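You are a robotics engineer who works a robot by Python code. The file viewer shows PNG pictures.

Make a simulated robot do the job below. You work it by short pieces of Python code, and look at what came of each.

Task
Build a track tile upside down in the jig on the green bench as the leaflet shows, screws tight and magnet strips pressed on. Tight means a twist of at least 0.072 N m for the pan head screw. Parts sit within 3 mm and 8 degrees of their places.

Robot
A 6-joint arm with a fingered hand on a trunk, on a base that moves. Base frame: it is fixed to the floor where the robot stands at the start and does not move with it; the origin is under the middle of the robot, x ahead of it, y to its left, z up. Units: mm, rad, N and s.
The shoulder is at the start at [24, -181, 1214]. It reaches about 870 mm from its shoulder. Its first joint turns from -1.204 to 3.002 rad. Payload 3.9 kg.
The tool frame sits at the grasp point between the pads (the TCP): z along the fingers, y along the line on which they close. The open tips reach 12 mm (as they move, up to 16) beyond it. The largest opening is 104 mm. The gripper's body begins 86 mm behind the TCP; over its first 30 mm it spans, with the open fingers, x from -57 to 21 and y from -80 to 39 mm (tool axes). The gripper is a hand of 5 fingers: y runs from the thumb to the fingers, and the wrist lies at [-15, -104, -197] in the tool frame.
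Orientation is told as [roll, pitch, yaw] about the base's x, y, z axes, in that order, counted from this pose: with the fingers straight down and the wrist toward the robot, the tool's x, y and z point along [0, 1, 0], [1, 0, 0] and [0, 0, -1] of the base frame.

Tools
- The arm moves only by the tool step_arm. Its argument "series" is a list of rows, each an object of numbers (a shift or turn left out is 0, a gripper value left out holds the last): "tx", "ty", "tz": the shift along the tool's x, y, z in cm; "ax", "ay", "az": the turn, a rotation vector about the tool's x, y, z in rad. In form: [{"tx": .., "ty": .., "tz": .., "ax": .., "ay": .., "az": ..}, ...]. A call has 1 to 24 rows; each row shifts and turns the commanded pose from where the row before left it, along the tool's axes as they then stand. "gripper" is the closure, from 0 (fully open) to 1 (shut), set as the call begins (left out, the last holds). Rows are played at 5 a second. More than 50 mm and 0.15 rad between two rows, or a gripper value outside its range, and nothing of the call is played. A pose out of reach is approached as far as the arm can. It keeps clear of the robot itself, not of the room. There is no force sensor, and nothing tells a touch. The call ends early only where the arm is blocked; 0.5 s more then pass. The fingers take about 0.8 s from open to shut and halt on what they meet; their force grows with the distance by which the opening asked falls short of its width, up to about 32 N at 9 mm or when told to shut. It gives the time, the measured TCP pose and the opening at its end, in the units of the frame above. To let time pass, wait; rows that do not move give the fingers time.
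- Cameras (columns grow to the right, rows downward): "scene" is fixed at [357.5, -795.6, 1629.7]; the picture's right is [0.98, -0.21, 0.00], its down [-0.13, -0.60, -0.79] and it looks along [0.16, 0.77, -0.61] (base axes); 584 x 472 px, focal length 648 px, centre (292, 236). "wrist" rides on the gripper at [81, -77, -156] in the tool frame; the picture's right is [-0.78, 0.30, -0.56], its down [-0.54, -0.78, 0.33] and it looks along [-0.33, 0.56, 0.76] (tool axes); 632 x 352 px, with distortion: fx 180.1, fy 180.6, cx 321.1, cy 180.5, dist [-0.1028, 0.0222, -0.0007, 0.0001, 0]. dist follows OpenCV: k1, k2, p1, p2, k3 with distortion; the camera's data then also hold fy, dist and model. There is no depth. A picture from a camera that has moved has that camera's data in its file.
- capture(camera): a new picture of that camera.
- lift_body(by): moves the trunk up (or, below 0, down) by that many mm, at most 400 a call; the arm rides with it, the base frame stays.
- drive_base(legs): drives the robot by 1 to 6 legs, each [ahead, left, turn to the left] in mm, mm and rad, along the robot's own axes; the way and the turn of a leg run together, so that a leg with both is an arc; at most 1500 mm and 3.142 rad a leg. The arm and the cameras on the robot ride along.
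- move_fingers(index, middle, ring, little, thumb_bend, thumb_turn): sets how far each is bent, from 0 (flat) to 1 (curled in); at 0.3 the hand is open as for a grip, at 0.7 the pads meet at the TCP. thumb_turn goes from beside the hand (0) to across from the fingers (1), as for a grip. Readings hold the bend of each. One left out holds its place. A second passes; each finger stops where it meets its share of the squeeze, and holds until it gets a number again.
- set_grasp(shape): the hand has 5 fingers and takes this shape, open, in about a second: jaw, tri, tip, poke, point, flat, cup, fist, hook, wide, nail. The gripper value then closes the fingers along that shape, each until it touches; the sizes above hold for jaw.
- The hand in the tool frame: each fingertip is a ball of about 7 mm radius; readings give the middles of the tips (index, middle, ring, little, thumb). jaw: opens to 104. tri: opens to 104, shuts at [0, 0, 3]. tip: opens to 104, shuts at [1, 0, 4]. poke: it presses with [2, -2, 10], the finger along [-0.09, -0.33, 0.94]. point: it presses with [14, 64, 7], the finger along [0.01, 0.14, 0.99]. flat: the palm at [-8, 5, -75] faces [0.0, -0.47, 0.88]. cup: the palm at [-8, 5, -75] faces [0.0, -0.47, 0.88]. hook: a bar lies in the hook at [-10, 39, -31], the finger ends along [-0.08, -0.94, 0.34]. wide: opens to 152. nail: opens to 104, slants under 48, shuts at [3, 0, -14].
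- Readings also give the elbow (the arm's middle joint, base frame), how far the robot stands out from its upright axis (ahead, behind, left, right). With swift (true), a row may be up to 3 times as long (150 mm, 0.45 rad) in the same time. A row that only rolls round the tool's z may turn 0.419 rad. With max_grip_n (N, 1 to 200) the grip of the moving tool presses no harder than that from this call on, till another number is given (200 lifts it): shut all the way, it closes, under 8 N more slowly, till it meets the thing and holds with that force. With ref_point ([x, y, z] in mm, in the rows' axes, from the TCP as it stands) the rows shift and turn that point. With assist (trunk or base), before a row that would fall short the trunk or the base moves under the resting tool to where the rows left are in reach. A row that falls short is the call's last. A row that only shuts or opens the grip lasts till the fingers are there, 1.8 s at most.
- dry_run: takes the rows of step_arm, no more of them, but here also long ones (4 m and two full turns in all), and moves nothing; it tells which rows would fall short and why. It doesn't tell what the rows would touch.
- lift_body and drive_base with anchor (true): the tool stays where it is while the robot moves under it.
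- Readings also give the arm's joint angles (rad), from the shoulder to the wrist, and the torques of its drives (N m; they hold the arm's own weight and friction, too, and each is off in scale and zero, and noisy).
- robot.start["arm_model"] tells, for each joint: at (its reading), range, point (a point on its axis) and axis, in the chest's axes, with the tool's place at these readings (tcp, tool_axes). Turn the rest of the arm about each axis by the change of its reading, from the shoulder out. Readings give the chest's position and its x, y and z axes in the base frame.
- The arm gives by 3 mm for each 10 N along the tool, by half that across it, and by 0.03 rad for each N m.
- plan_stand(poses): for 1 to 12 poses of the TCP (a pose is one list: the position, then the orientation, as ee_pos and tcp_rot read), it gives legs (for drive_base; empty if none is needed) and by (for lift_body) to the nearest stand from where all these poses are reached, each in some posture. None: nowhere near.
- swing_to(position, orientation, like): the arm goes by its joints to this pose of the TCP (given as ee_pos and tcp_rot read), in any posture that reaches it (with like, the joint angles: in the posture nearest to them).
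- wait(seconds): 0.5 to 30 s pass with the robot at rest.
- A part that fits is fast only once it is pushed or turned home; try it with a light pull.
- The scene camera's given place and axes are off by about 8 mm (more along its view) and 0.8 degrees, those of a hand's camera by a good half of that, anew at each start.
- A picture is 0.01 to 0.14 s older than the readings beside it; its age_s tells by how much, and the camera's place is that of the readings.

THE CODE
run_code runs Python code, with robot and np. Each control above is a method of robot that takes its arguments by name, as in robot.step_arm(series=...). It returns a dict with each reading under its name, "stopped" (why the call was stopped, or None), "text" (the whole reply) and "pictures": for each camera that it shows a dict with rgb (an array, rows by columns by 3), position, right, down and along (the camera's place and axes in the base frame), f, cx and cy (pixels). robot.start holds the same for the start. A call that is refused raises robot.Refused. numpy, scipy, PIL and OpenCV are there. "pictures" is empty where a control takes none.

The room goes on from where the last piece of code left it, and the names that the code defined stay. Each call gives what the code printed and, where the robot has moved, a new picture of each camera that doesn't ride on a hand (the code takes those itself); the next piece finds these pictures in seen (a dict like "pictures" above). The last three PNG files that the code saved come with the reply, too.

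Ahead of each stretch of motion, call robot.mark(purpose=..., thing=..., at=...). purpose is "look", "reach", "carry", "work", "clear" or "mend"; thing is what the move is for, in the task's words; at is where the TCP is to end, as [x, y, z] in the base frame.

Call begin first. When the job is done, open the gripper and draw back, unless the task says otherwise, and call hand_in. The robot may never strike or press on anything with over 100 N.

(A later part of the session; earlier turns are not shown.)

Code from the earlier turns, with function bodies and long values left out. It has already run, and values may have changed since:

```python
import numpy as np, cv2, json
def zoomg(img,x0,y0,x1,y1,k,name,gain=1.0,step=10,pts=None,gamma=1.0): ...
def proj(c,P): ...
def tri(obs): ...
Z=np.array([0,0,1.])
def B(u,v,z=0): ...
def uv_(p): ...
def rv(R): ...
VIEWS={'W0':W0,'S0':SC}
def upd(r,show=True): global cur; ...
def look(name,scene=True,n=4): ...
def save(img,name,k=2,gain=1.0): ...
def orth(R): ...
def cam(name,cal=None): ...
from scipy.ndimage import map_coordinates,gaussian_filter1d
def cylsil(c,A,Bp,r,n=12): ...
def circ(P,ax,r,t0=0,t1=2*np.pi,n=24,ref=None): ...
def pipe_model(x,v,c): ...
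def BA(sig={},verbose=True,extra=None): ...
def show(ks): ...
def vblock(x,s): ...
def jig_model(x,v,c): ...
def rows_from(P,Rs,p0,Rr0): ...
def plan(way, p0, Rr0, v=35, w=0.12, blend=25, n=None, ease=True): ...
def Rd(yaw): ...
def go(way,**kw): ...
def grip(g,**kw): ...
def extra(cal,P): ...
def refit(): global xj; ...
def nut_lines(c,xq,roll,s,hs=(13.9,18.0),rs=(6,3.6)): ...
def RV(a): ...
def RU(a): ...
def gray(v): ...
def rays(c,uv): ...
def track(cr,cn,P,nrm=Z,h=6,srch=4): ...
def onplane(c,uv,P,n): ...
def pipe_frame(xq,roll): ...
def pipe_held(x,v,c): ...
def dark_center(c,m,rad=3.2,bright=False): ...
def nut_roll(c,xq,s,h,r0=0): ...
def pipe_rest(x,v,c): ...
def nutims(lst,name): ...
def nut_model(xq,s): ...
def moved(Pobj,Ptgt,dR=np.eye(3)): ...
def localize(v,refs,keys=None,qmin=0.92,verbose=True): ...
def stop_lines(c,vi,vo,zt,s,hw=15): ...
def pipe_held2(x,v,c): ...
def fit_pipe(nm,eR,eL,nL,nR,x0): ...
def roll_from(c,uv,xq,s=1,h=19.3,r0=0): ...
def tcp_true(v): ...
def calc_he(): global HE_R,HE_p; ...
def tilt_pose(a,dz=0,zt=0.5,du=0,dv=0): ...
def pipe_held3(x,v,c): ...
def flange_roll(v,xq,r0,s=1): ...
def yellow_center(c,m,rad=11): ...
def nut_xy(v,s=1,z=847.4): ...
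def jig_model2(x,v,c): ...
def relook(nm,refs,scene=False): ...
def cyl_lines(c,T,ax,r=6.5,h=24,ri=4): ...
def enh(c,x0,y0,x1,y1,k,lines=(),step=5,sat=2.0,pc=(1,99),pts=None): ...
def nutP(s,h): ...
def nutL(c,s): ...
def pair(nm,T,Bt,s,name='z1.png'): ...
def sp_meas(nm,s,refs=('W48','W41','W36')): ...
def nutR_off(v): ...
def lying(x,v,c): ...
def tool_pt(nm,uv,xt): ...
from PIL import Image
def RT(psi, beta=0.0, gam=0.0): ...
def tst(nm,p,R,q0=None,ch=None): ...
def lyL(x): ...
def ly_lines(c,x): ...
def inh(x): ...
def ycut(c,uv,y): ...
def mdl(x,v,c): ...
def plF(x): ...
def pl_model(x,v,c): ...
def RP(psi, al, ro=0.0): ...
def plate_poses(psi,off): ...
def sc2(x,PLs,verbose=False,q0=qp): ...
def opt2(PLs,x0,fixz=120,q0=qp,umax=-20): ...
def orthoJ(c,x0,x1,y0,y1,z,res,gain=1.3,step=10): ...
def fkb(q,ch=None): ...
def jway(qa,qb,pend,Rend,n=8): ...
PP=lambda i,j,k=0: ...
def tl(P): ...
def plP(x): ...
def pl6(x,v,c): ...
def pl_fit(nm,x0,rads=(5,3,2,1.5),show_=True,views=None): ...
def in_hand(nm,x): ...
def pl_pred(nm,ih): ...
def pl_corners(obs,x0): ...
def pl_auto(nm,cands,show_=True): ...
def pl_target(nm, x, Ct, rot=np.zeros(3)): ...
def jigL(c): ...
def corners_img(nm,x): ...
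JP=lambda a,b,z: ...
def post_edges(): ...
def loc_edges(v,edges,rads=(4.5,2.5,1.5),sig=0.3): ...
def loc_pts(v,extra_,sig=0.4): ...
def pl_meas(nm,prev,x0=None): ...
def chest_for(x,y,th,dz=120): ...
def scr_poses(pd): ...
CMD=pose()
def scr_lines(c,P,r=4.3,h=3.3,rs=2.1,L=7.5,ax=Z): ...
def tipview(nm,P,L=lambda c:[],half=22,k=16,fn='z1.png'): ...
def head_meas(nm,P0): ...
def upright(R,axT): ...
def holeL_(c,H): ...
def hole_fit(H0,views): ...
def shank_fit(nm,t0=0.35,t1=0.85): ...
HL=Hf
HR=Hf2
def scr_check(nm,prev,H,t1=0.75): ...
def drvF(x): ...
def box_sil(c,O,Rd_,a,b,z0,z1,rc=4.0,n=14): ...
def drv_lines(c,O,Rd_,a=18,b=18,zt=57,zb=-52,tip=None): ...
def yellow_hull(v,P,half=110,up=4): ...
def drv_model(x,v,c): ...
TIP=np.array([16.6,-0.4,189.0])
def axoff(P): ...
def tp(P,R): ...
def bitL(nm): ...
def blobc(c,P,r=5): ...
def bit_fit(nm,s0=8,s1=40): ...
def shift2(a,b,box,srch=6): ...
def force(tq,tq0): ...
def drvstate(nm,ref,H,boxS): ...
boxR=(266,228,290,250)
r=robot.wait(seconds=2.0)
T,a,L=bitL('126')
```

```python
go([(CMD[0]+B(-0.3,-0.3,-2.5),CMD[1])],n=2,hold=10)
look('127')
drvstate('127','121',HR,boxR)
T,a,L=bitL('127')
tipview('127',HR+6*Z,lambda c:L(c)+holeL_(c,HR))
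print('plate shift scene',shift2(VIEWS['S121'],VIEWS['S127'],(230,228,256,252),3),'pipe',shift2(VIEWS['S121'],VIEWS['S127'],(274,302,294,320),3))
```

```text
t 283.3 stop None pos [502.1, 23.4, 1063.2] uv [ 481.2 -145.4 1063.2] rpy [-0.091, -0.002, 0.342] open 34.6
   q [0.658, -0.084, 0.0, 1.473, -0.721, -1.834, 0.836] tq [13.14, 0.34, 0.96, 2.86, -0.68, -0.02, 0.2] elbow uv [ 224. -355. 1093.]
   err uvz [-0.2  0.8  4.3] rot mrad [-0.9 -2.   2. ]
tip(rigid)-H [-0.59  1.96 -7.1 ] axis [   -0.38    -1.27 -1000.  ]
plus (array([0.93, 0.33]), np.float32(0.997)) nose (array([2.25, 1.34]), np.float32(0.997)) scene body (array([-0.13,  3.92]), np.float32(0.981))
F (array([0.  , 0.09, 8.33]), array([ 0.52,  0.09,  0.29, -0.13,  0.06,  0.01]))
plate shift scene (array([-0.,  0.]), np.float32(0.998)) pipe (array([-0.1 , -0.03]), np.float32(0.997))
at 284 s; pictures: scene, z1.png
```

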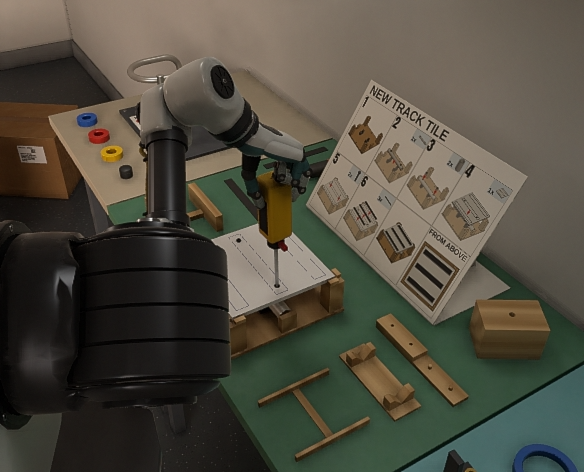

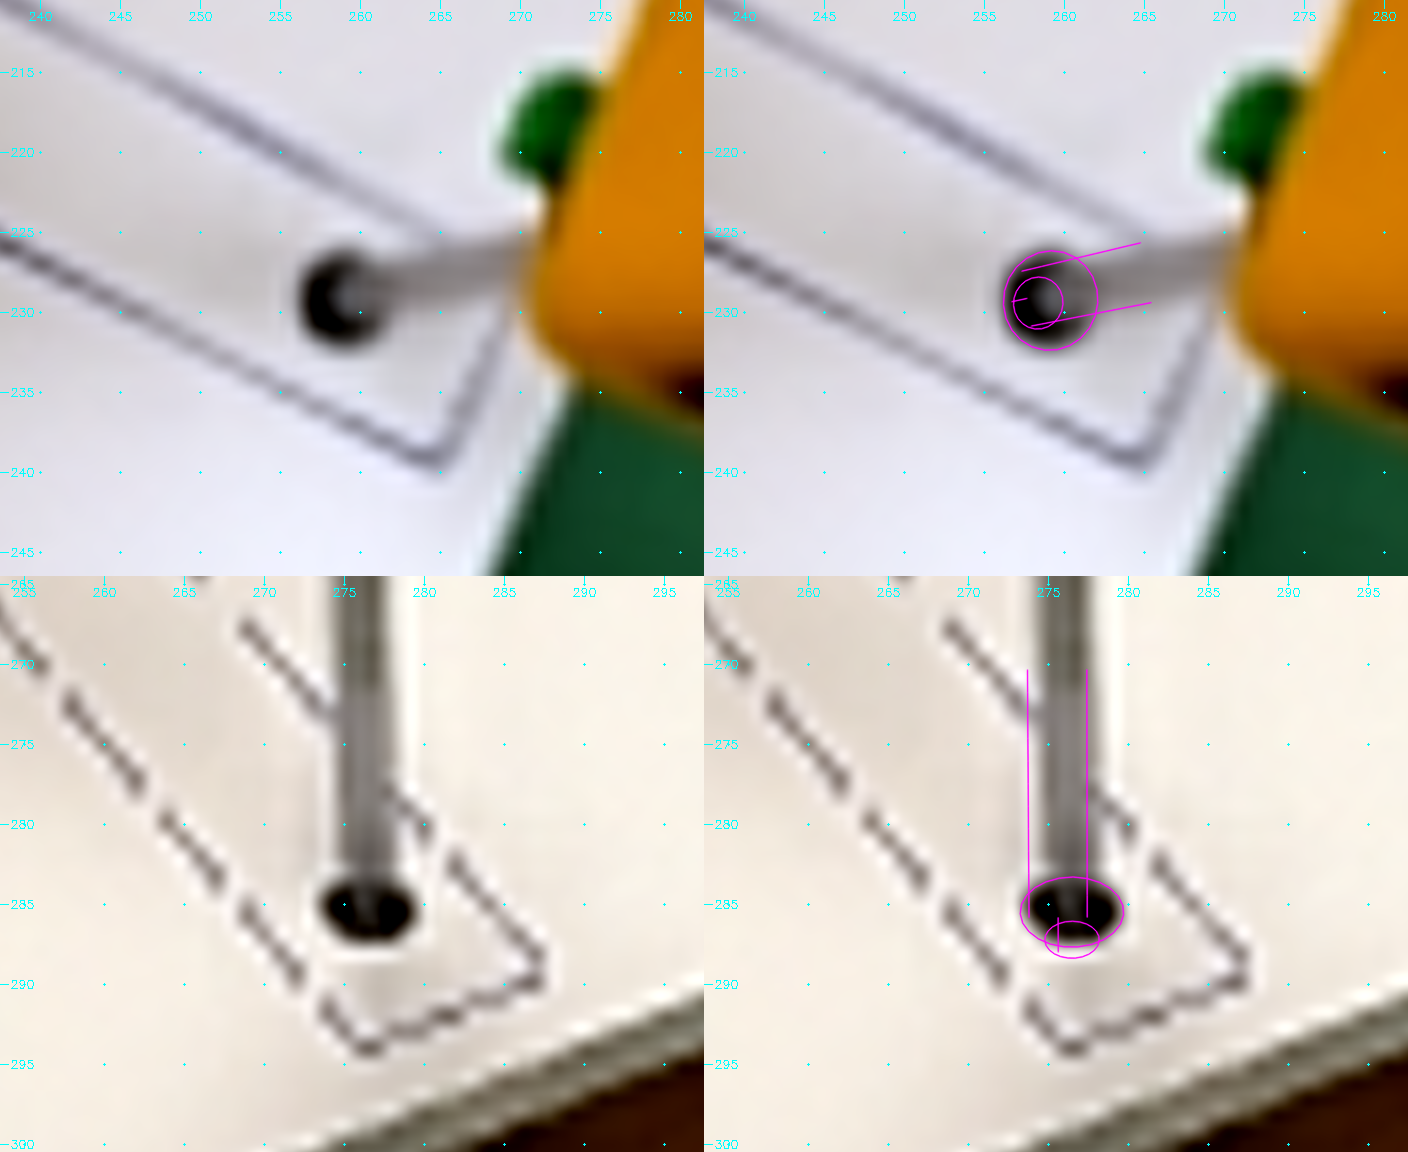

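```python
r=robot.capture(camera='wrist');print(r.keys(), r.get('time'))
tqs=[]
for i in range(8):
    r=robot.capture(camera='wrist');w=r['pictures']['wrist']
    print(r.get('time'),r.get('joint torques'),shift2(VIEWS['W127'],w,(272,226,290,237),3),shift2(VIEWS['W127'],w,(318,184,340,200),3))
ims=[zoomg(VIEWS['W'+n],262,176,366,250,7,None,1.3) for n in('121','125','126','127')]
Image.fromarray(np.concatenate([np.concatenate(ims[:2],1),np.concatenate(ims[2:],1)],0)).save('z1.png')
ims=[zoomg(VIEWS['S'+n],245,150,315,262,5,None,1.4) for n in('121','125','126','127')]
Image.fromarray(np.concatenate(ims,1)).save('z2.png')
```

```text
dict_keys(['stopped', 'text', 'taken', 'pictures']) None
None None (array([-0.17, -0.74]), np.float32(0.996)) (array([-0.3 , -0.96]), np.float32(0.998))
None None (array([ 0.  , -0.24]), np.float32(0.998)) (array([-0.24, -0.58]), np.float32(0.999))
None None (array([-0.08, -0.27]), np.float32(0.998)) (array([-0.27, -0.86]), np.float32(0.998))
None None (array([0.14, 0.49]), np.float32(0.998)) (array([-0.15, -0.58]), np.float32(0.998))
None None (array([ 0.29, -0.08]), np.float32(0.999)) (array([ 0.54, -0.83]), np.float32(0.997))
None None (array([ 0.11, -0.57]), np.float32(0.998)) (array([-0.2 , -1.71]), np.float32(0.995))
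None None (array([0.55, 0.46]), np.float32(0.995)) (array([ 0.85, -0.57]), np.float32(0.997))
None None (array([0.54, 0.46]), np.float32(0.995)) (array([ 0.84, -0.57]), np.float32(0.997))
at 297 s; pictures: z1.png, z2.png
```

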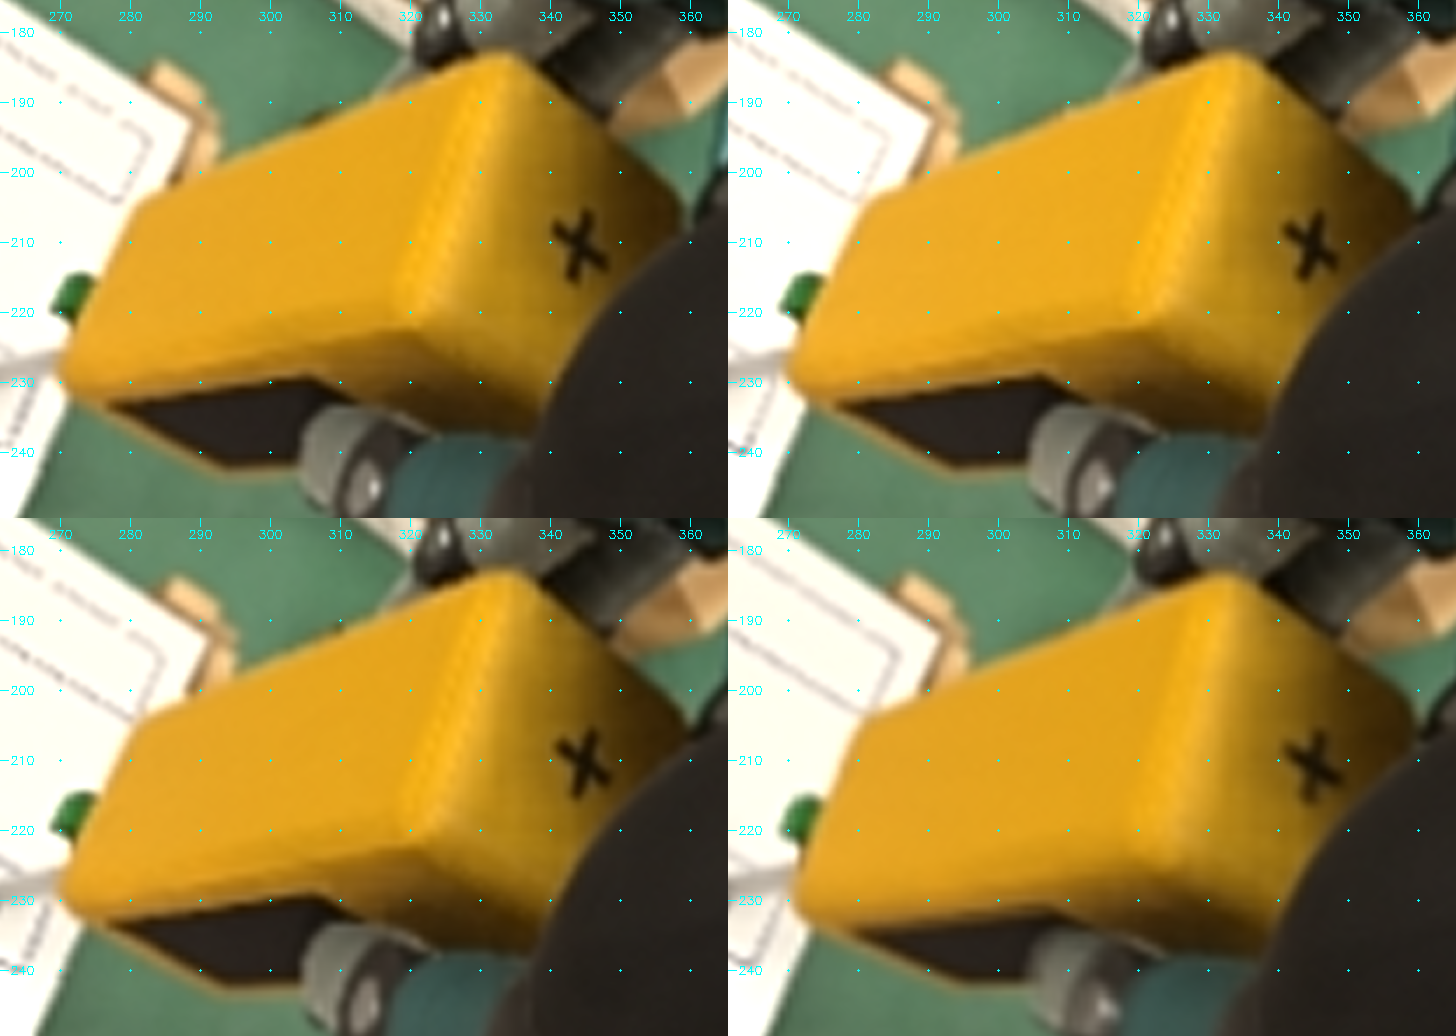

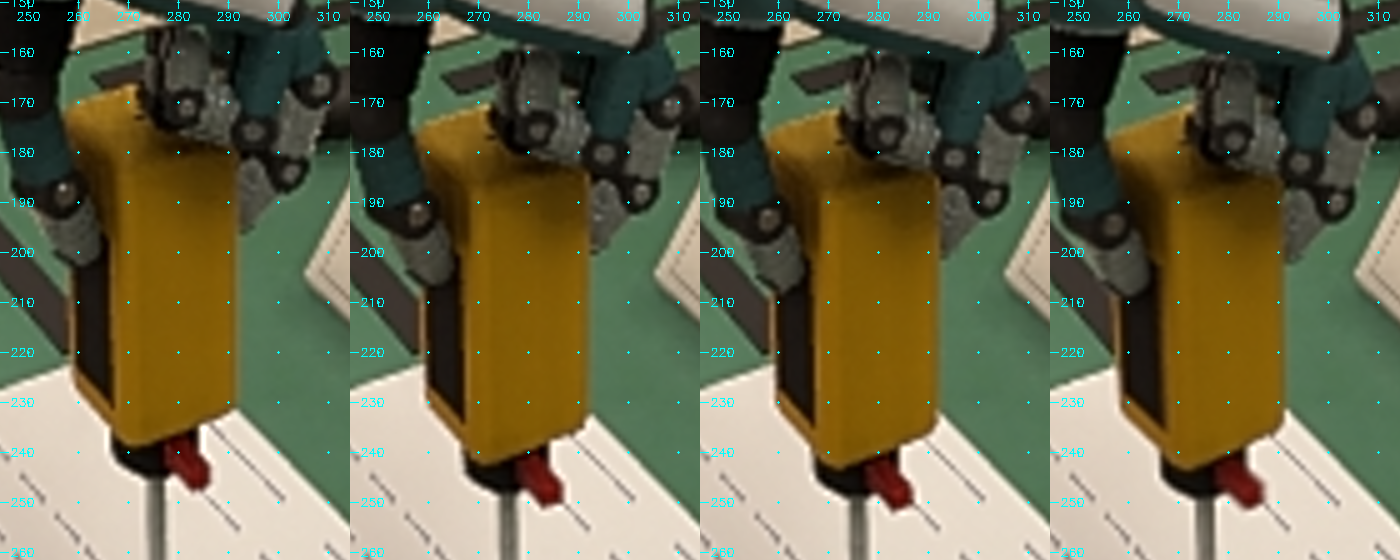

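```python
look('128');drvstate('128','121',HR,boxR)
R0_=tcp_true('W121')[1]
for n in('120','121','122','123','124','125','126','127','128'):
    p,R=tcp_true('W'+n);print(n,uv_(p),(uv_(rv(R@R0_.T))*1000).round(1),VIEWS['W'+n]['read']['joint torques'])
ims=[zoomg(VIEWS['W'+n],250,176,366,250,6,None,1.3) for n in('126','128')]
ims2=[zoomg(VIEWS['S'+n],262,270,291,296,24,None,1.0) for n in('126','128')]
Image.fromarray(np.concatenate([np.concatenate(ims,1),np.concatenate(ims2,1)],0)).save('z1.png')
```

```text
tip(rigid)-H [-1.11  1.11 -9.96] axis [  -2.76   -2.63 -999.99]
plus (array([ 2.58, -0.27]), np.float32(0.988)) nose (array([4.52, 1.93]), np.float32(0.995)) scene body (array([0.15, 3.8 ]), np.float32(0.932))
F (array([0.  , 0.09, 8.33]), array([ 0.52,  0.09,  0.29, -0.13,  0.06,  0.01]))
120 [ 481.56 -147.59 1083.55] [-0.3 -0.2  0.2] [17.66, 0.23, 0.89, 4.89, -2.19, 0.63, 0.23]
121 [ 480.93 -146.3  1074.5 ] [0. 0. 0.] [17.58, 0.91, 0.93, 5.04, -2.02, 0.65, 0.19]
122 [ 481.06 -145.76 1068.78] [ 0.2 -3.5  0.9] [17.4, 1.09, 0.78, 5.43, -2.13, 0.57, 0.2]
123 [ 481.84 -146.21 1068.83] [ 0.9 -0.6  1.3] [15.68, 0.65, 0.72, 4.5, -1.5, 0.25, 0.16]
124 [ 481.98 -146.09 1067.98] [ 2.1 -2.5  0.9] [13.69, 0.01, 1.1, 3.74, -0.97, 0.09, 0.16]
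125 [ 481.64 -146.59 1066.34] [ 1.6 -3.4  1.9] [14.56, -0.29, 0.96, 3.83, -1.14, 0.16, 0.13]
126 [ 481.82 -146.06 1064.96] [ 1.9 -2.4  1.3] [13.74, -0.41, 0.93, 3.61, -0.91, 0.1, 0.12]
127 [ 480.3  -145.96 1063.83] [ 3.3 -2.8  7.2] [13.14, 0.34, 0.96, 2.86, -0.68, -0.02, 0.2]
128 [ 480.23 -146.55 1060.97] [ 2.  -0.4  9.2] [13.14, 0.34, 0.96, 2.86, -0.68, -0.02, 0.2]
at 297 s; pictures: z1.png
```

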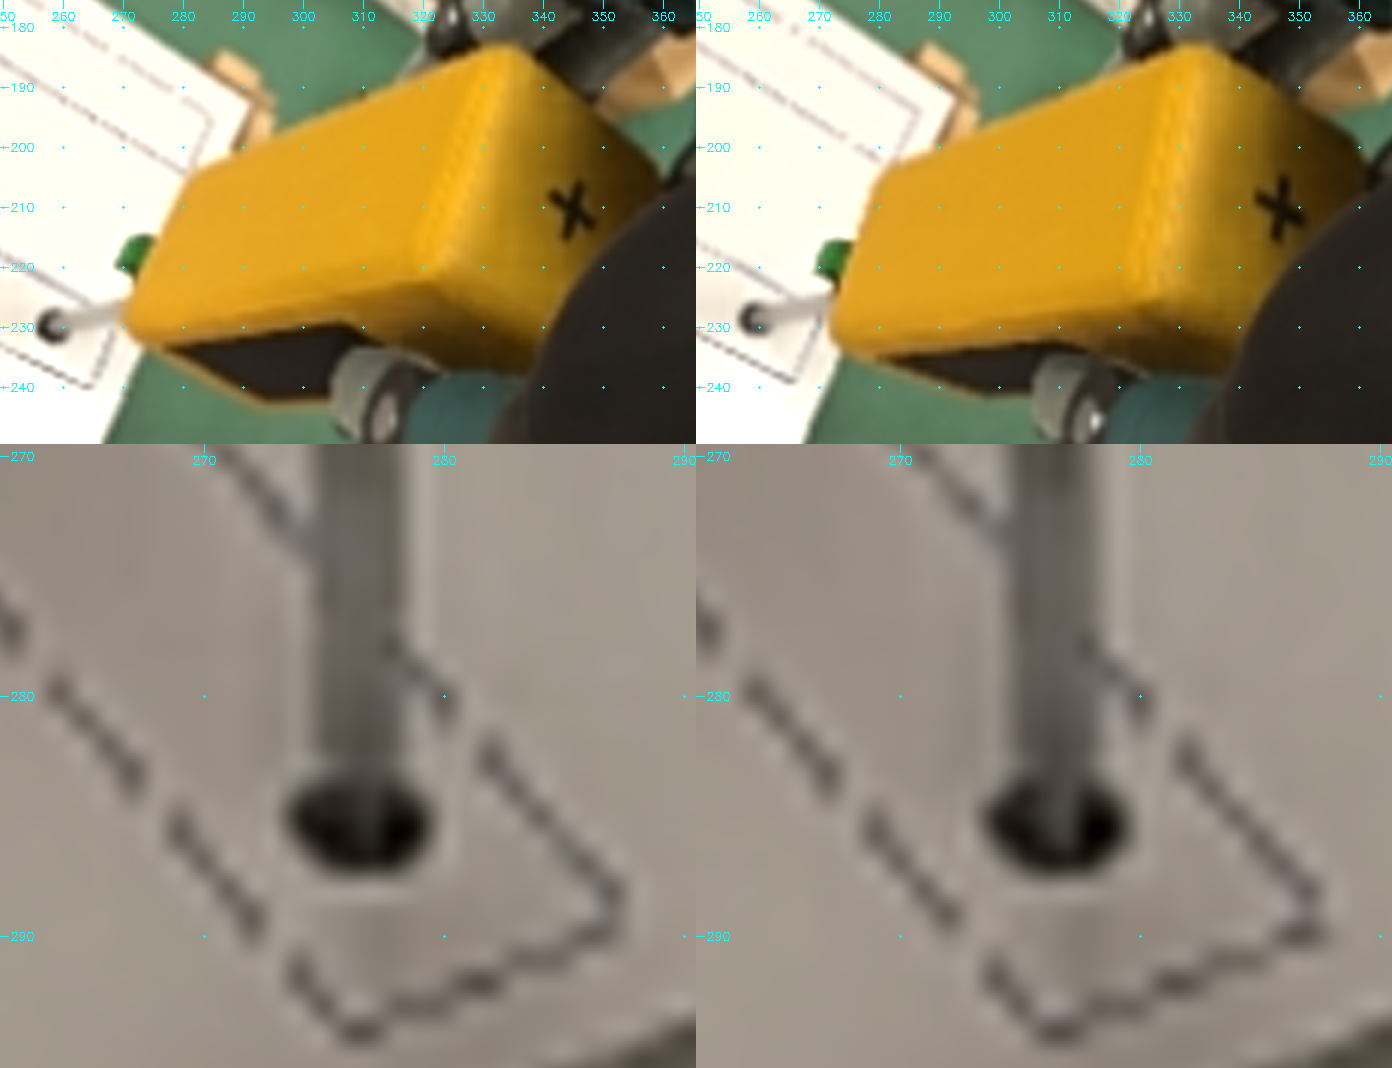

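```python
p,R=tcp_true('W128');TIP0=TIP.copy();TIP=R.T@(HR-5.9*Z-p);print(TIP)
R_L=RT(10,5.16,0)
way=[(CMD[0]+24*Z,CMD[1]),tp(HL+B(0,-4,24),R_L),tp(HL+B(0,0,11),R_L)]
robot.mark(purpose='carry',thing='power driver to the left screw',at=list(way[-1][0]))
go(way,v=22,blend=10)
look('129');localize('W129',['W120','W110','W114','W100'])
Tb,a,x=bit_fit('129');print(x,'tip-HL',uv_(Tb-HL),uv_(a)*1000)
T,a,L=bitL('129')
tipview('129',HL+6*Z,lambda c:L(c)+holeL_(c,HL))
save(VIEWS['W129']['rgb'],'z2.png',2,1.1)
```

```text
[ 15.12   0.7  185.06]
t 298.9 stop None pos [454.6, 156.9, 1076.3] uv [ 480.9   -3.7 1076.3] rpy [-0.09, -0.002, 0.514] open 34.9
   q [1.016, -0.157, 0.0, 0.822, -0.684, -1.559, 0.955] tq [21.92, -0.59, 0.9, 6.56, -2.33, 0.52, 0.2] elbow uv [ 230. -278. 1190.]
   err uvz [ 2.4  1.5 -1.6] rot mrad [ 0.4 -2.  -0.5]
loc W129 15 ['sAfl', 'sAfr'] rms 0.05 dv [ 0.24 -0.74  0.11] [-1.04 -0.97 -0.45]
W129 ['0.27(13)', '-0.11(15)']
S129 ['-0.30(15)', '0.32(16)']
[1.57 0.02 3.03] tip-HL [2.97 1.06 9.28] [   -0.55     0.32 -1000.  ]
at 299 s; pictures: scene, z1.png, z2.png
```

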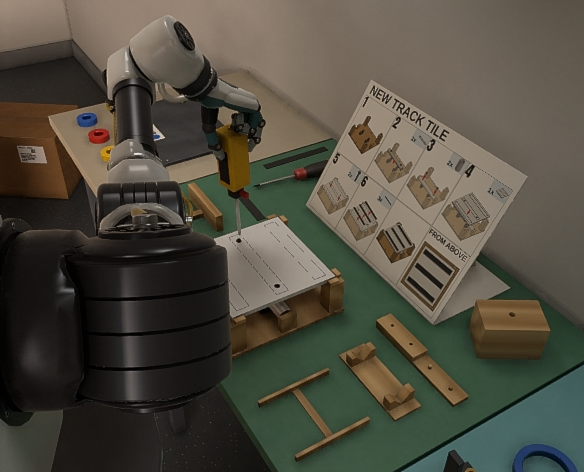

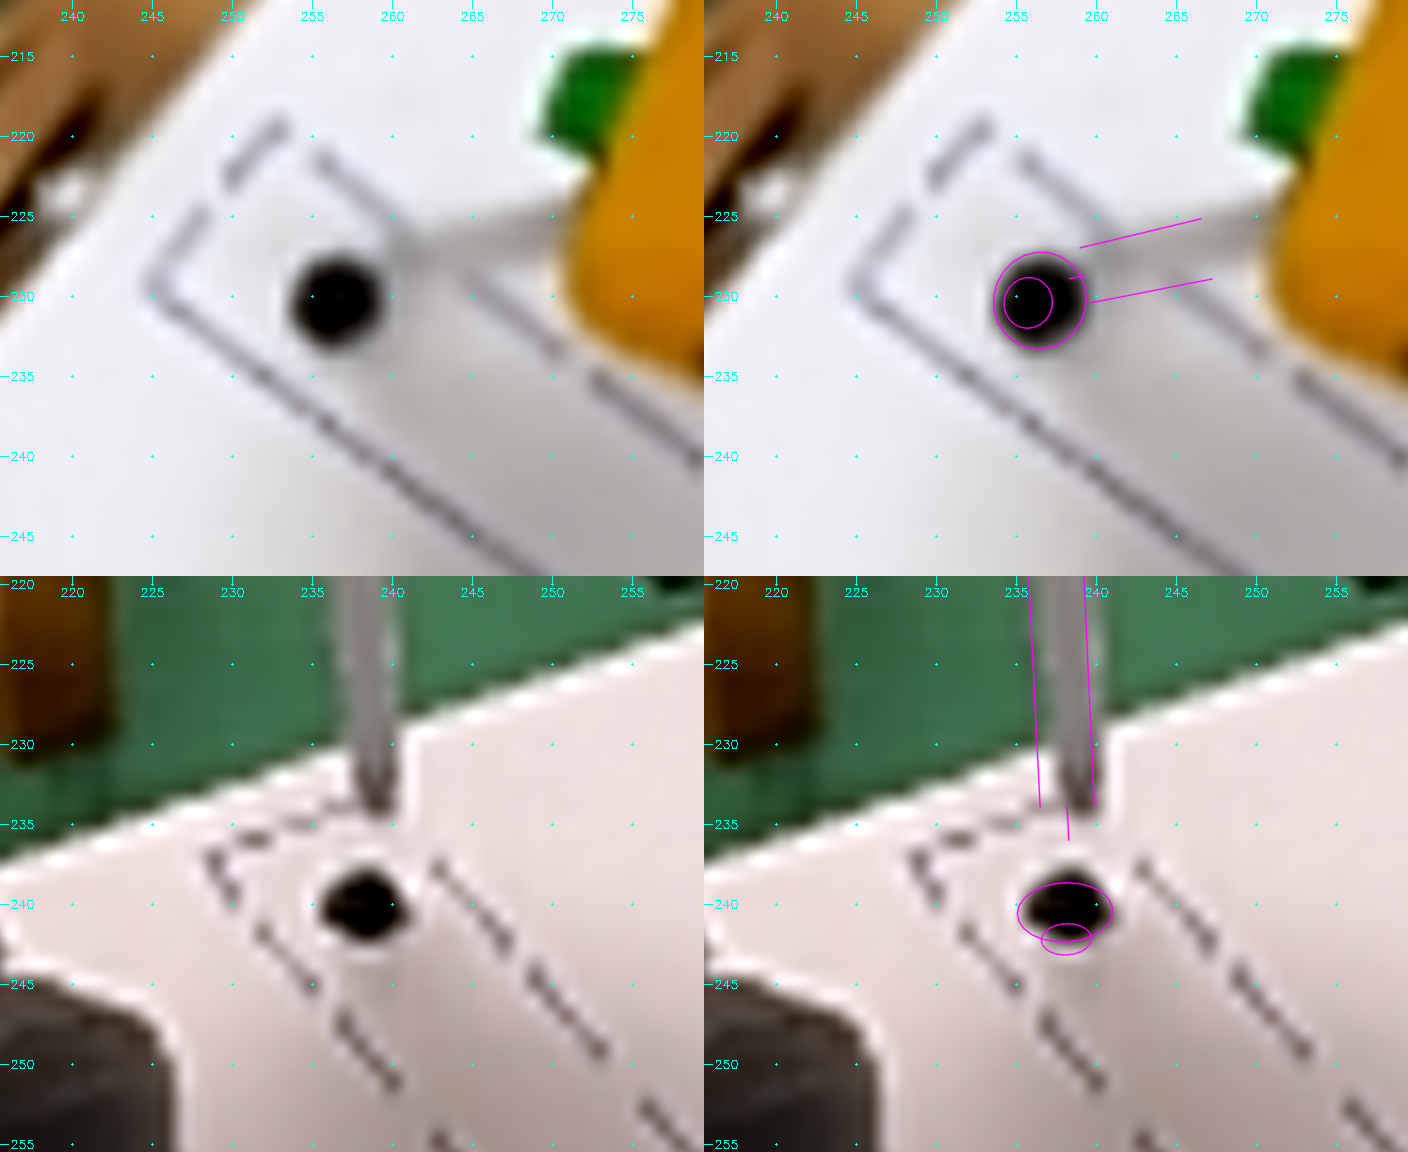

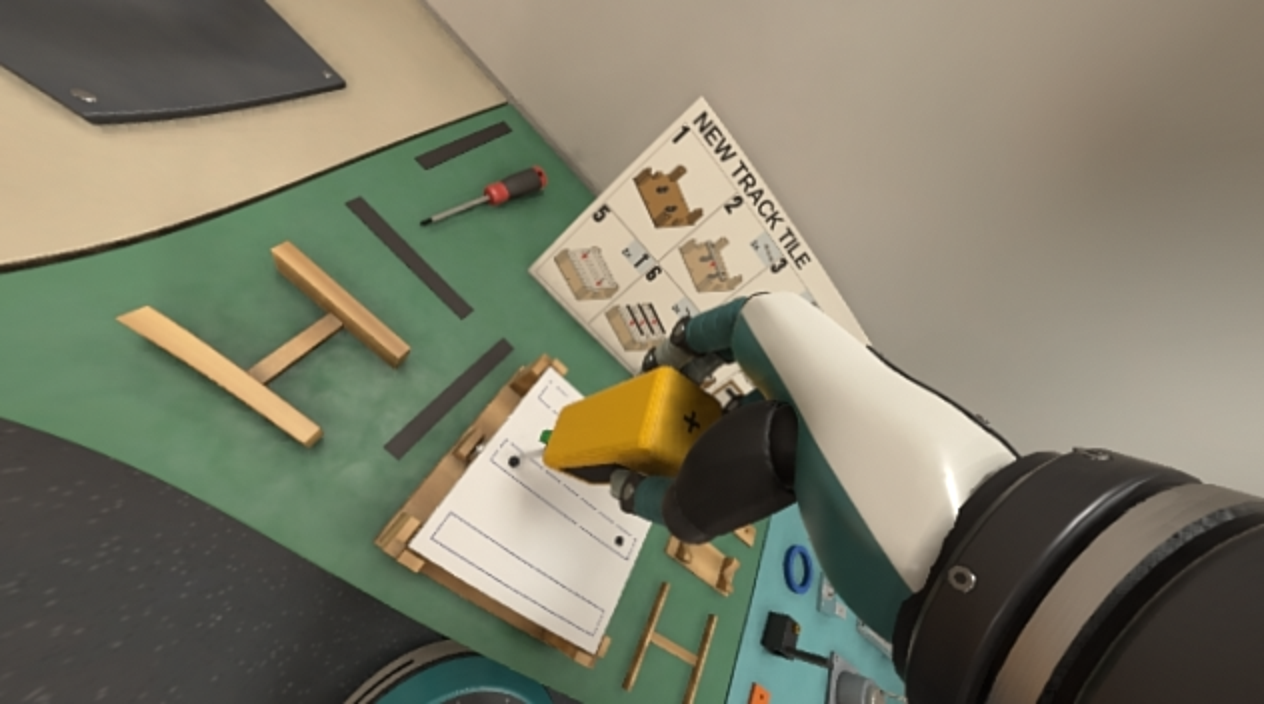

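```python
def bit_off(nm,H,sw=(14,34),ss=(12,16),show=False):
    A=[];b=[]
    for c,(s0,s1) in((cam('W'+nm),sw),(cam('S'+nm),ss)):
        d=H-c['position'];e=np.cross(Z,d);e/=np.linalg.norm(e)
        t=np.arange(-11,11.01,0.25);g=gray(c);pr=[]
        for s in np.linspace(s0,s1,12):
            uv=proj(c,H+s*Z+t[:,None]*e);pr.append(map_coordinates(g,[uv[:,1],uv[:,0]],order=3))
        pr=np.mean(pr,0);k=pr.argmin() if pr[:8].mean()>pr[36:52].mean() else pr.argmax()
        lo=pr[k];ed=[]
        for sg in(-1,1):
            ii=np.arange(k,min(len(t),k+26)) if sg>0 else np.arange(k,max(-1,k-26),-1)
            gr=np.abs(np.gradient(pr))[ii];j=gr.argmax()
            if 0<j<len(gr)-1: j=j+0.5*(gr[j-1]-gr[j+1])/(gr[j-1]-2*gr[j]+gr[j+1])
            ed.append(t[k]+sg*j*0.25)
        if show: print(np.round(ed,2),uv_(e),pr[::4].round())
        A.append(uv_(e)[:2]);b.append(np.mean(ed))
    return np.linalg.solve(np.array(A),np.array(b))
print(bit_off('129',HL,(22,40),(18,22),True))
print(bit_off('129',HL,(22,40),(28,48),True))
print(bit_off('127',HR,(8,28),(8,20),True))
print(bit_off('120',HR,(22,40),(22,40),True))
cw,cs=cam('W129'),cam('S129')
for H in(HR,HL):
    b1,b2=blobc(cw,H),blobc(cs,H);print(b1,proj(cw,H),b2,proj(cs,H))
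    P,e=tri([(cw,b1[0]),(cs,b2[0])]);print(uv_(P-H),e)
print(shift2(VIEWS['W121'],VIEWS['W129'],(339,204,351,218),4))
```

```text
[0.6  5.71] [ 0.67  0.74 -0.  ] [168. 171. 173. 174. 175. 175. 175. 173. 169. 166. 162. 158. 154. 151. 151. 156. 165. 177. 187. 195. 200. 203. 206.]
[-5.24  0.23] [-0.91  0.42  0.  ] [161. 161. 157. 160. 174. 164. 113.  77.  80.  81.  81. 115. 162. 175. 166. 161. 158. 156. 156. 158. 150. 132. 117.]
[3.34 1.23]
[0.6  5.71] [ 0.67  0.74 -0.  ] [168. 171. 173. 174. 175. 175. 175. 173. 169. 166. 162. 158. 154. 151. 151. 156. 165. 177. 187. 195. 200. 203. 206.]
[-5.85  1.3 ] [-0.91  0.42  0.  ] [ 85.  84.  81.  77.  76.  87. 100. 102.  98.  98. 100.  99.  91.  80.  74.  74.  76.  76.  76.  75.  74.  74.  73.]
[3.16 1.39]
[-3.43  3.31] [ 0.79  0.62 -0.  ] [190. 190. 190. 187. 184. 181. 175. 164. 151. 139. 132. 129. 128. 133. 149. 168. 181. 186. 186. 186. 187. 188. 190.]
[-3.17  3.22] [-0.87  0.49  0.  ] [152. 150. 152. 155. 146. 136. 141. 138. 116.  96.  89.  90.  89.  89. 111. 143. 147. 139. 141. 146. 147. 146. 145.]
[-0.05 -0.03]
[-3.32  1.94] [ 0.79  0.61 -0.  ] [184. 188. 189. 189. 194. 198. 194. 181. 161. 146. 142. 146. 156. 170. 183. 189. 191. 193. 196. 200. 204. 206. 207.]
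[-3.66  1.7 ] [-0.87  0.49  0.  ] [157. 158. 158. 157. 159. 160. 153. 130.  97.  86.  92.  91. 101. 132. 155. 158. 150. 145. 147. 150. 149. 147. 144.]
[ 0.28 -1.5 ]
(array([309.14, 269.96]), np.float64(13.699575371549892)) [[309.27 269.94]] (array([276.63, 285.49]), np.float64(16.531292517006804)) [[276.47 285.47]]
[ 0.1   0.   -0.26] [array([ 0.08, -0.08]), array([-0.11,  0.06])]
(array([256.73, 230.49]), np.float64(26.04674644727001)) [[256.48 230.24]] (array([238.37, 240.32]), np.float64(17.129737609329446)) [[238.04 240.49]]
[ 0.09 -0.59  0.6 ] [array([ 0.14, -0.12]), array([-0.15,  0.07])]
(array([ 0.88, -0.05]), np.float32(0.99))
at 299 s; pictures: none, as the robot has not moved
```

```python
P1=CMD[0]+B(-3.0,-1.3,0)
robot.mark(purpose='work',thing='tighten the left screw with the power driver',at=list(P1-22*Z))
go([(P1-2.5*Z,CMD[1]),(P1-6*Z,CMD[1])],v=3,blend=1.5)
look('130');localize('W130',['W129','W120'])
print(bit_off('130',HL,(16,34),(12,20),True))
T,a,L=bitL('130');print(uv_(T-HL))
tipview('130',HL+6*Z,lambda c:L(c)+holeL_(c,HL))
```

```text
t 300.1 stop None pos [450.2, 154.1, 1070.5] uv [ 475.8   -4.9 1070.5] rpy [-0.09, -0.002, 0.514] open 35.0
   q [0.998, -0.164, 0.0, 0.836, -0.691, -1.557, 0.956] tq [21.66, -0.28, 1.1, 6.25, -2.39, 0.53, 0.21] elbow uv [ 229. -283. 1187.]
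   err uvz [ 0.3  1.7 -1.4] rot mrad [ 0.4 -2.  -0.5]
loc W130 17 ['sAfl', 'sAfr'] rms 0.06 dv [-0.25 -0.68  0.69] [-1.33 -1.82 -0.65]
[-4.41  1.9 ] [ 0.65  0.76 -0.  ] [161. 161. 159. 157. 156. 153. 149. 143. 138. 138. 139. 143. 152. 166. 178. 181. 177. 176. 178. 182. 184. 187. 190.]
[-1.91  3.64] [-0.91  0.42  0.  ] [158. 158. 158. 157. 160. 160. 153. 142. 129. 112.  93.  86.  90.  97. 109. 129. 143. 144. 143. 148. 152. 151. 149.]
[-1.23 -0.6 ]
[-1.96 -0.22  3.86]
at 300 s; pictures: scene, z1.png
```

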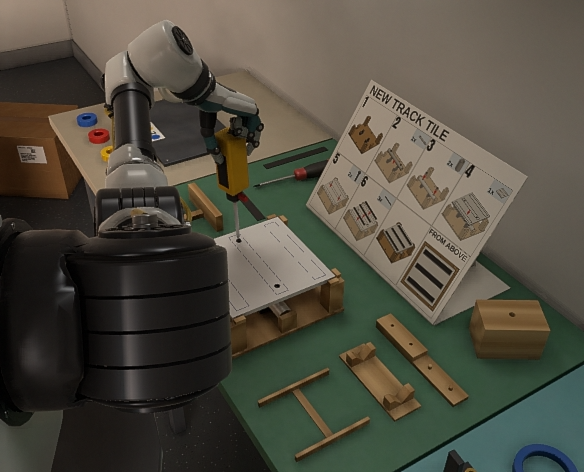

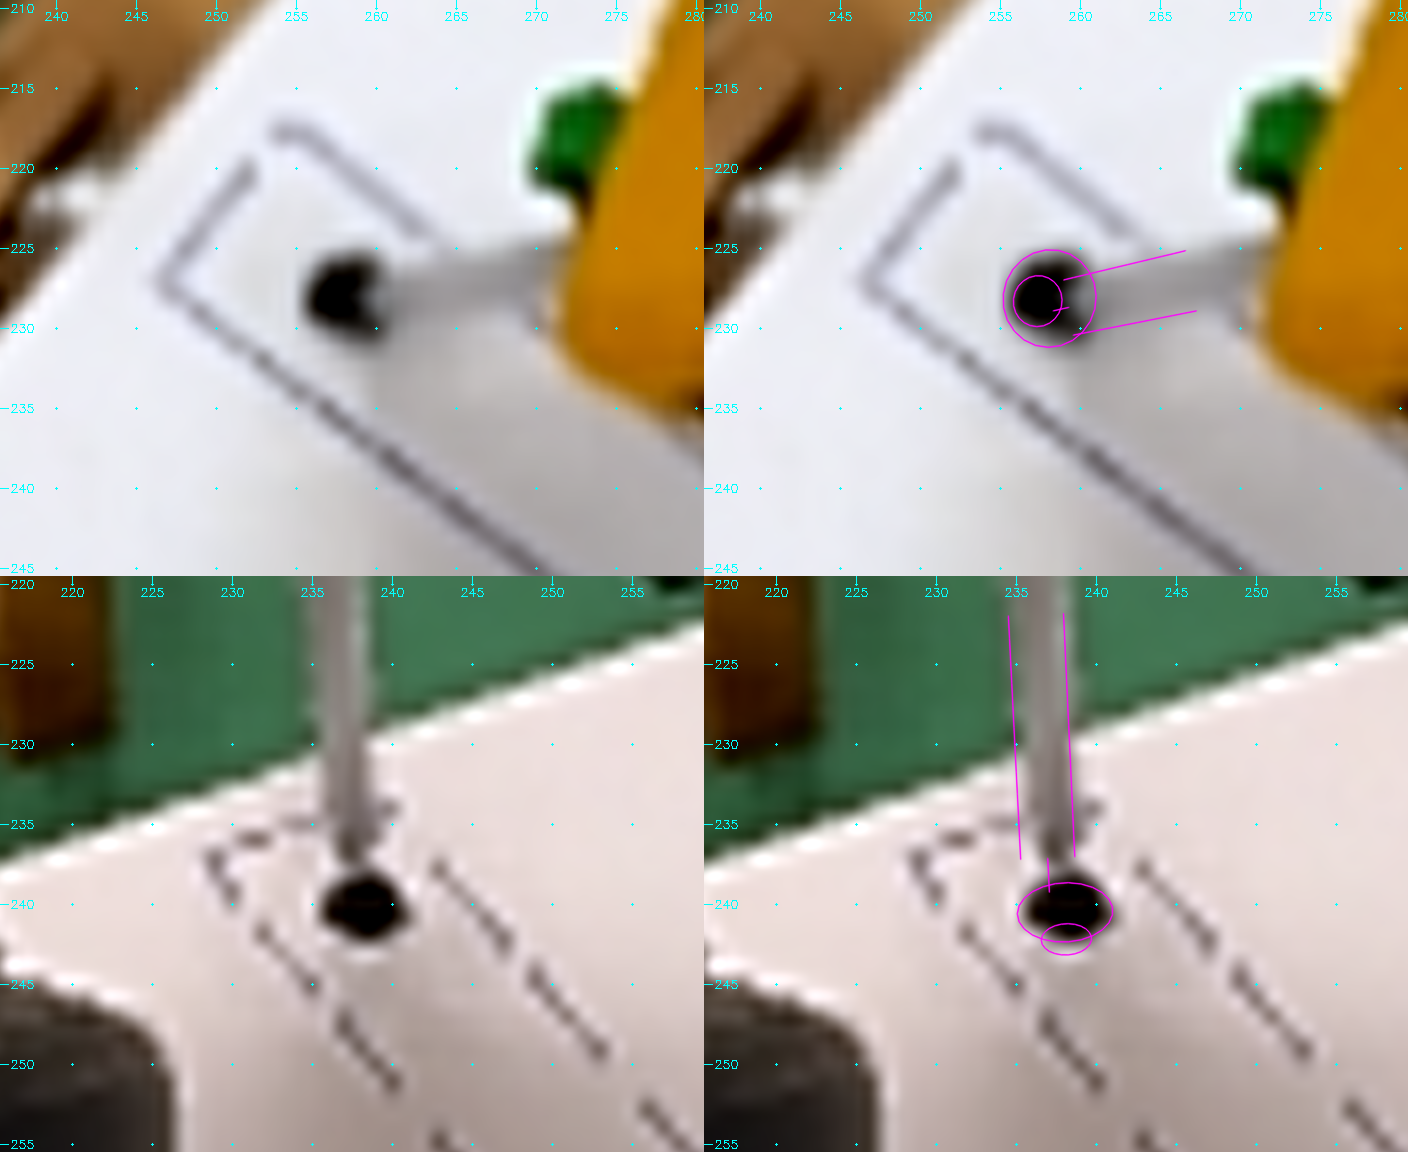

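```python
P1=CMD[0]+B(0.9,-0.3,0)
go([(P1-1.5*Z,CMD[1]),(P1-7.5*Z,CMD[1])],v=2.5,blend=1)
look('131')
boxL=(226,184,250,202)
drvstate('131','130',HL,boxL)
print(bit_off('131',HL,(12,30),(8,18),True))
T,a,L=bitL('131')
tipview('131',HL+6*Z,lambda c:L(c)+holeL_(c,HL))
```

```text
t 301.6 stop None pos [451.9, 152.1, 1064.8] uv [ 476.8   -7.3 1064.8] rpy [-0.088, -0.004, 0.514] open 35.0
   q [0.986, -0.161, 0.0, 0.841, -0.691, -1.548, 0.96] tq [19.56, -0.58, 0.55, 5.2, -1.58, 0.29, 0.2] elbow uv [ 227. -284. 1183.]
   err uvz [ 0.3 -0.5  0.4] rot mrad [ 2.7 -3.6 -0.5]
tip(rigid)-H [-0.89 -1.66 -1.06] axis [    1.66     2.19 -1000.  ]
plus (array([0.85, 0.45]), np.float32(0.999)) nose (array([-0.19, -0.11]), np.float32(0.998)) scene body (array([1.01, 2.25]), np.float32(0.991))
F (array([ 0.36, -0.12,  3.26]), array([ 0.64,  0.03,  0.34, -0.14,  0.05,  0.01]))
[-3.92  2.53] [ 0.64  0.76 -0.  ] [163. 163. 163. 161. 159. 157. 153. 146. 139. 135. 135. 137. 140. 148. 161. 170. 175. 177. 178. 180. 181. 183. 184.]
[-3.24  2.4 ] [-0.91  0.42  0.  ] [156. 155. 154. 154. 154. 155. 154. 140. 106.  81.  80.  82.  80.  99. 130. 143. 138. 134. 136. 143. 147. 146. 144.]
[ 0.03 -0.93]
at 302 s; pictures: scene, z1.png
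```

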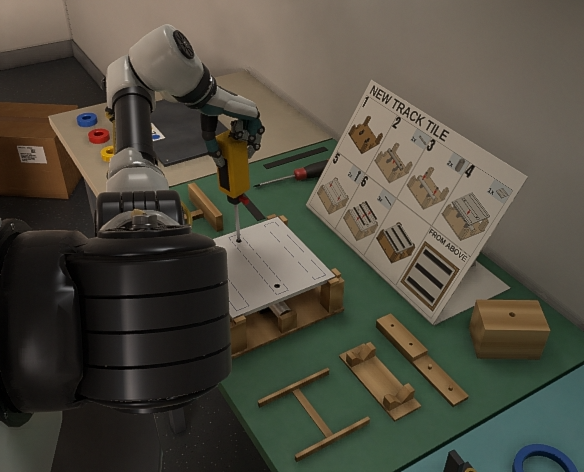

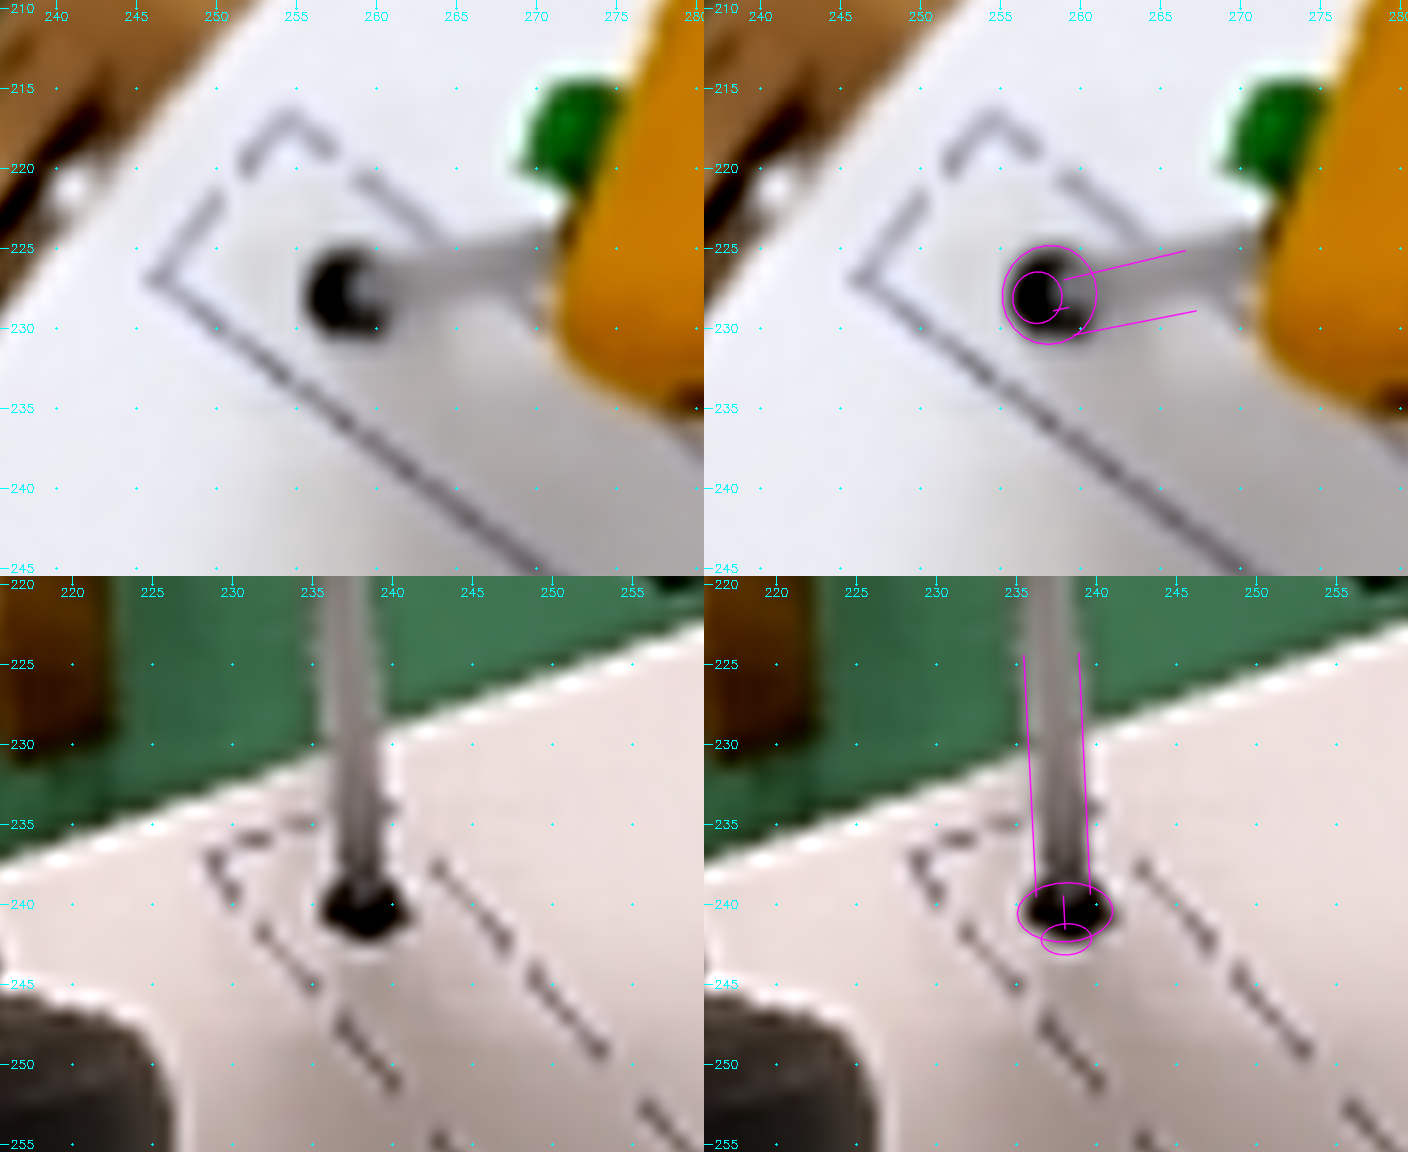

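```python
Rc=CMD[1];dz=[1.0,1.0,1.0]+[5.0/14]*14+[0]*5
rows=[]
for d in dz:
    t=Rc.T@(-d*Z)/10;rows.append(dict(tx=float(t[0]),ty=float(t[1]),tz=float(t[2])))
r=robot.step_arm(series=rows);upd(r);CMD=(CMD[0]-sum(dz)*Z,Rc)
look('132',n=2)
drvstate('132','130',HL,boxL)
R0_=tcp_true('W130')[1]
for n in('130','131','132'):
    p,R=tcp_true('W'+n);print(n,uv_(p),(uv_(rv(R@R0_.T))*1000).round(1),VIEWS['W'+n]['read']['joint torques'])
T,a,L=bitL('132')
tipview('132',HL+6*Z,lambda c:L(c)+holeL_(c,HL))
ims=[zoomg(VIEWS['W'+n],250,176,366,250,6,None,1.3) for n in('131','132')]
Image.fromarray(np.concatenate(ims,1)).save('z2.png')
```

```text
t 306.0 stop None pos [450.1, 153.7, 1060.7] uv [ 475.6   -5.2 1060.7] rpy [-0.084, -0.008, 0.516] open 35.6
   q [0.988, -0.159, 0.0, 0.822, -0.689, -1.531, 0.972] tq [14.17, -1.76, 0.92, 2.68, -0.36, -0.12, 0.13] elbow uv [ 227. -284. 1183.]
tip(rigid)-H [-0.28  0.24 -6.04] axis [   5.93    5.05 -999.97]
plus (array([ 0.79, -0.34]), np.float32(0.998)) nose (array([-0.24, -0.16]), np.float32(0.999)) scene body (array([0.98, 4.15]), np.float32(0.973))
F (array([ 1.33, -0.44, 11.23]), array([ 0.65,  0.03,  0.34, -0.14,  0.05,  0.01]))
130 [ 476.23   -5.7  1070.73] [0. 0. 0.] [21.66, -0.28, 1.1, 6.25, -2.39, 0.53, 0.21]
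131 [ 476.82   -7.38 1065.81] [ 1.2 -2.6 -0.3] [19.56, -0.58, 0.55, 5.2, -1.58, 0.29, 0.2]
132 [ 476.63   -6.   1060.82] [ 4.1 -6.9 -1.7] [14.17, -1.76, 0.92, 2.68, -0.36, -0.12, 0.13]
at 306 s; pictures: scene, z1.png, z2.png
```

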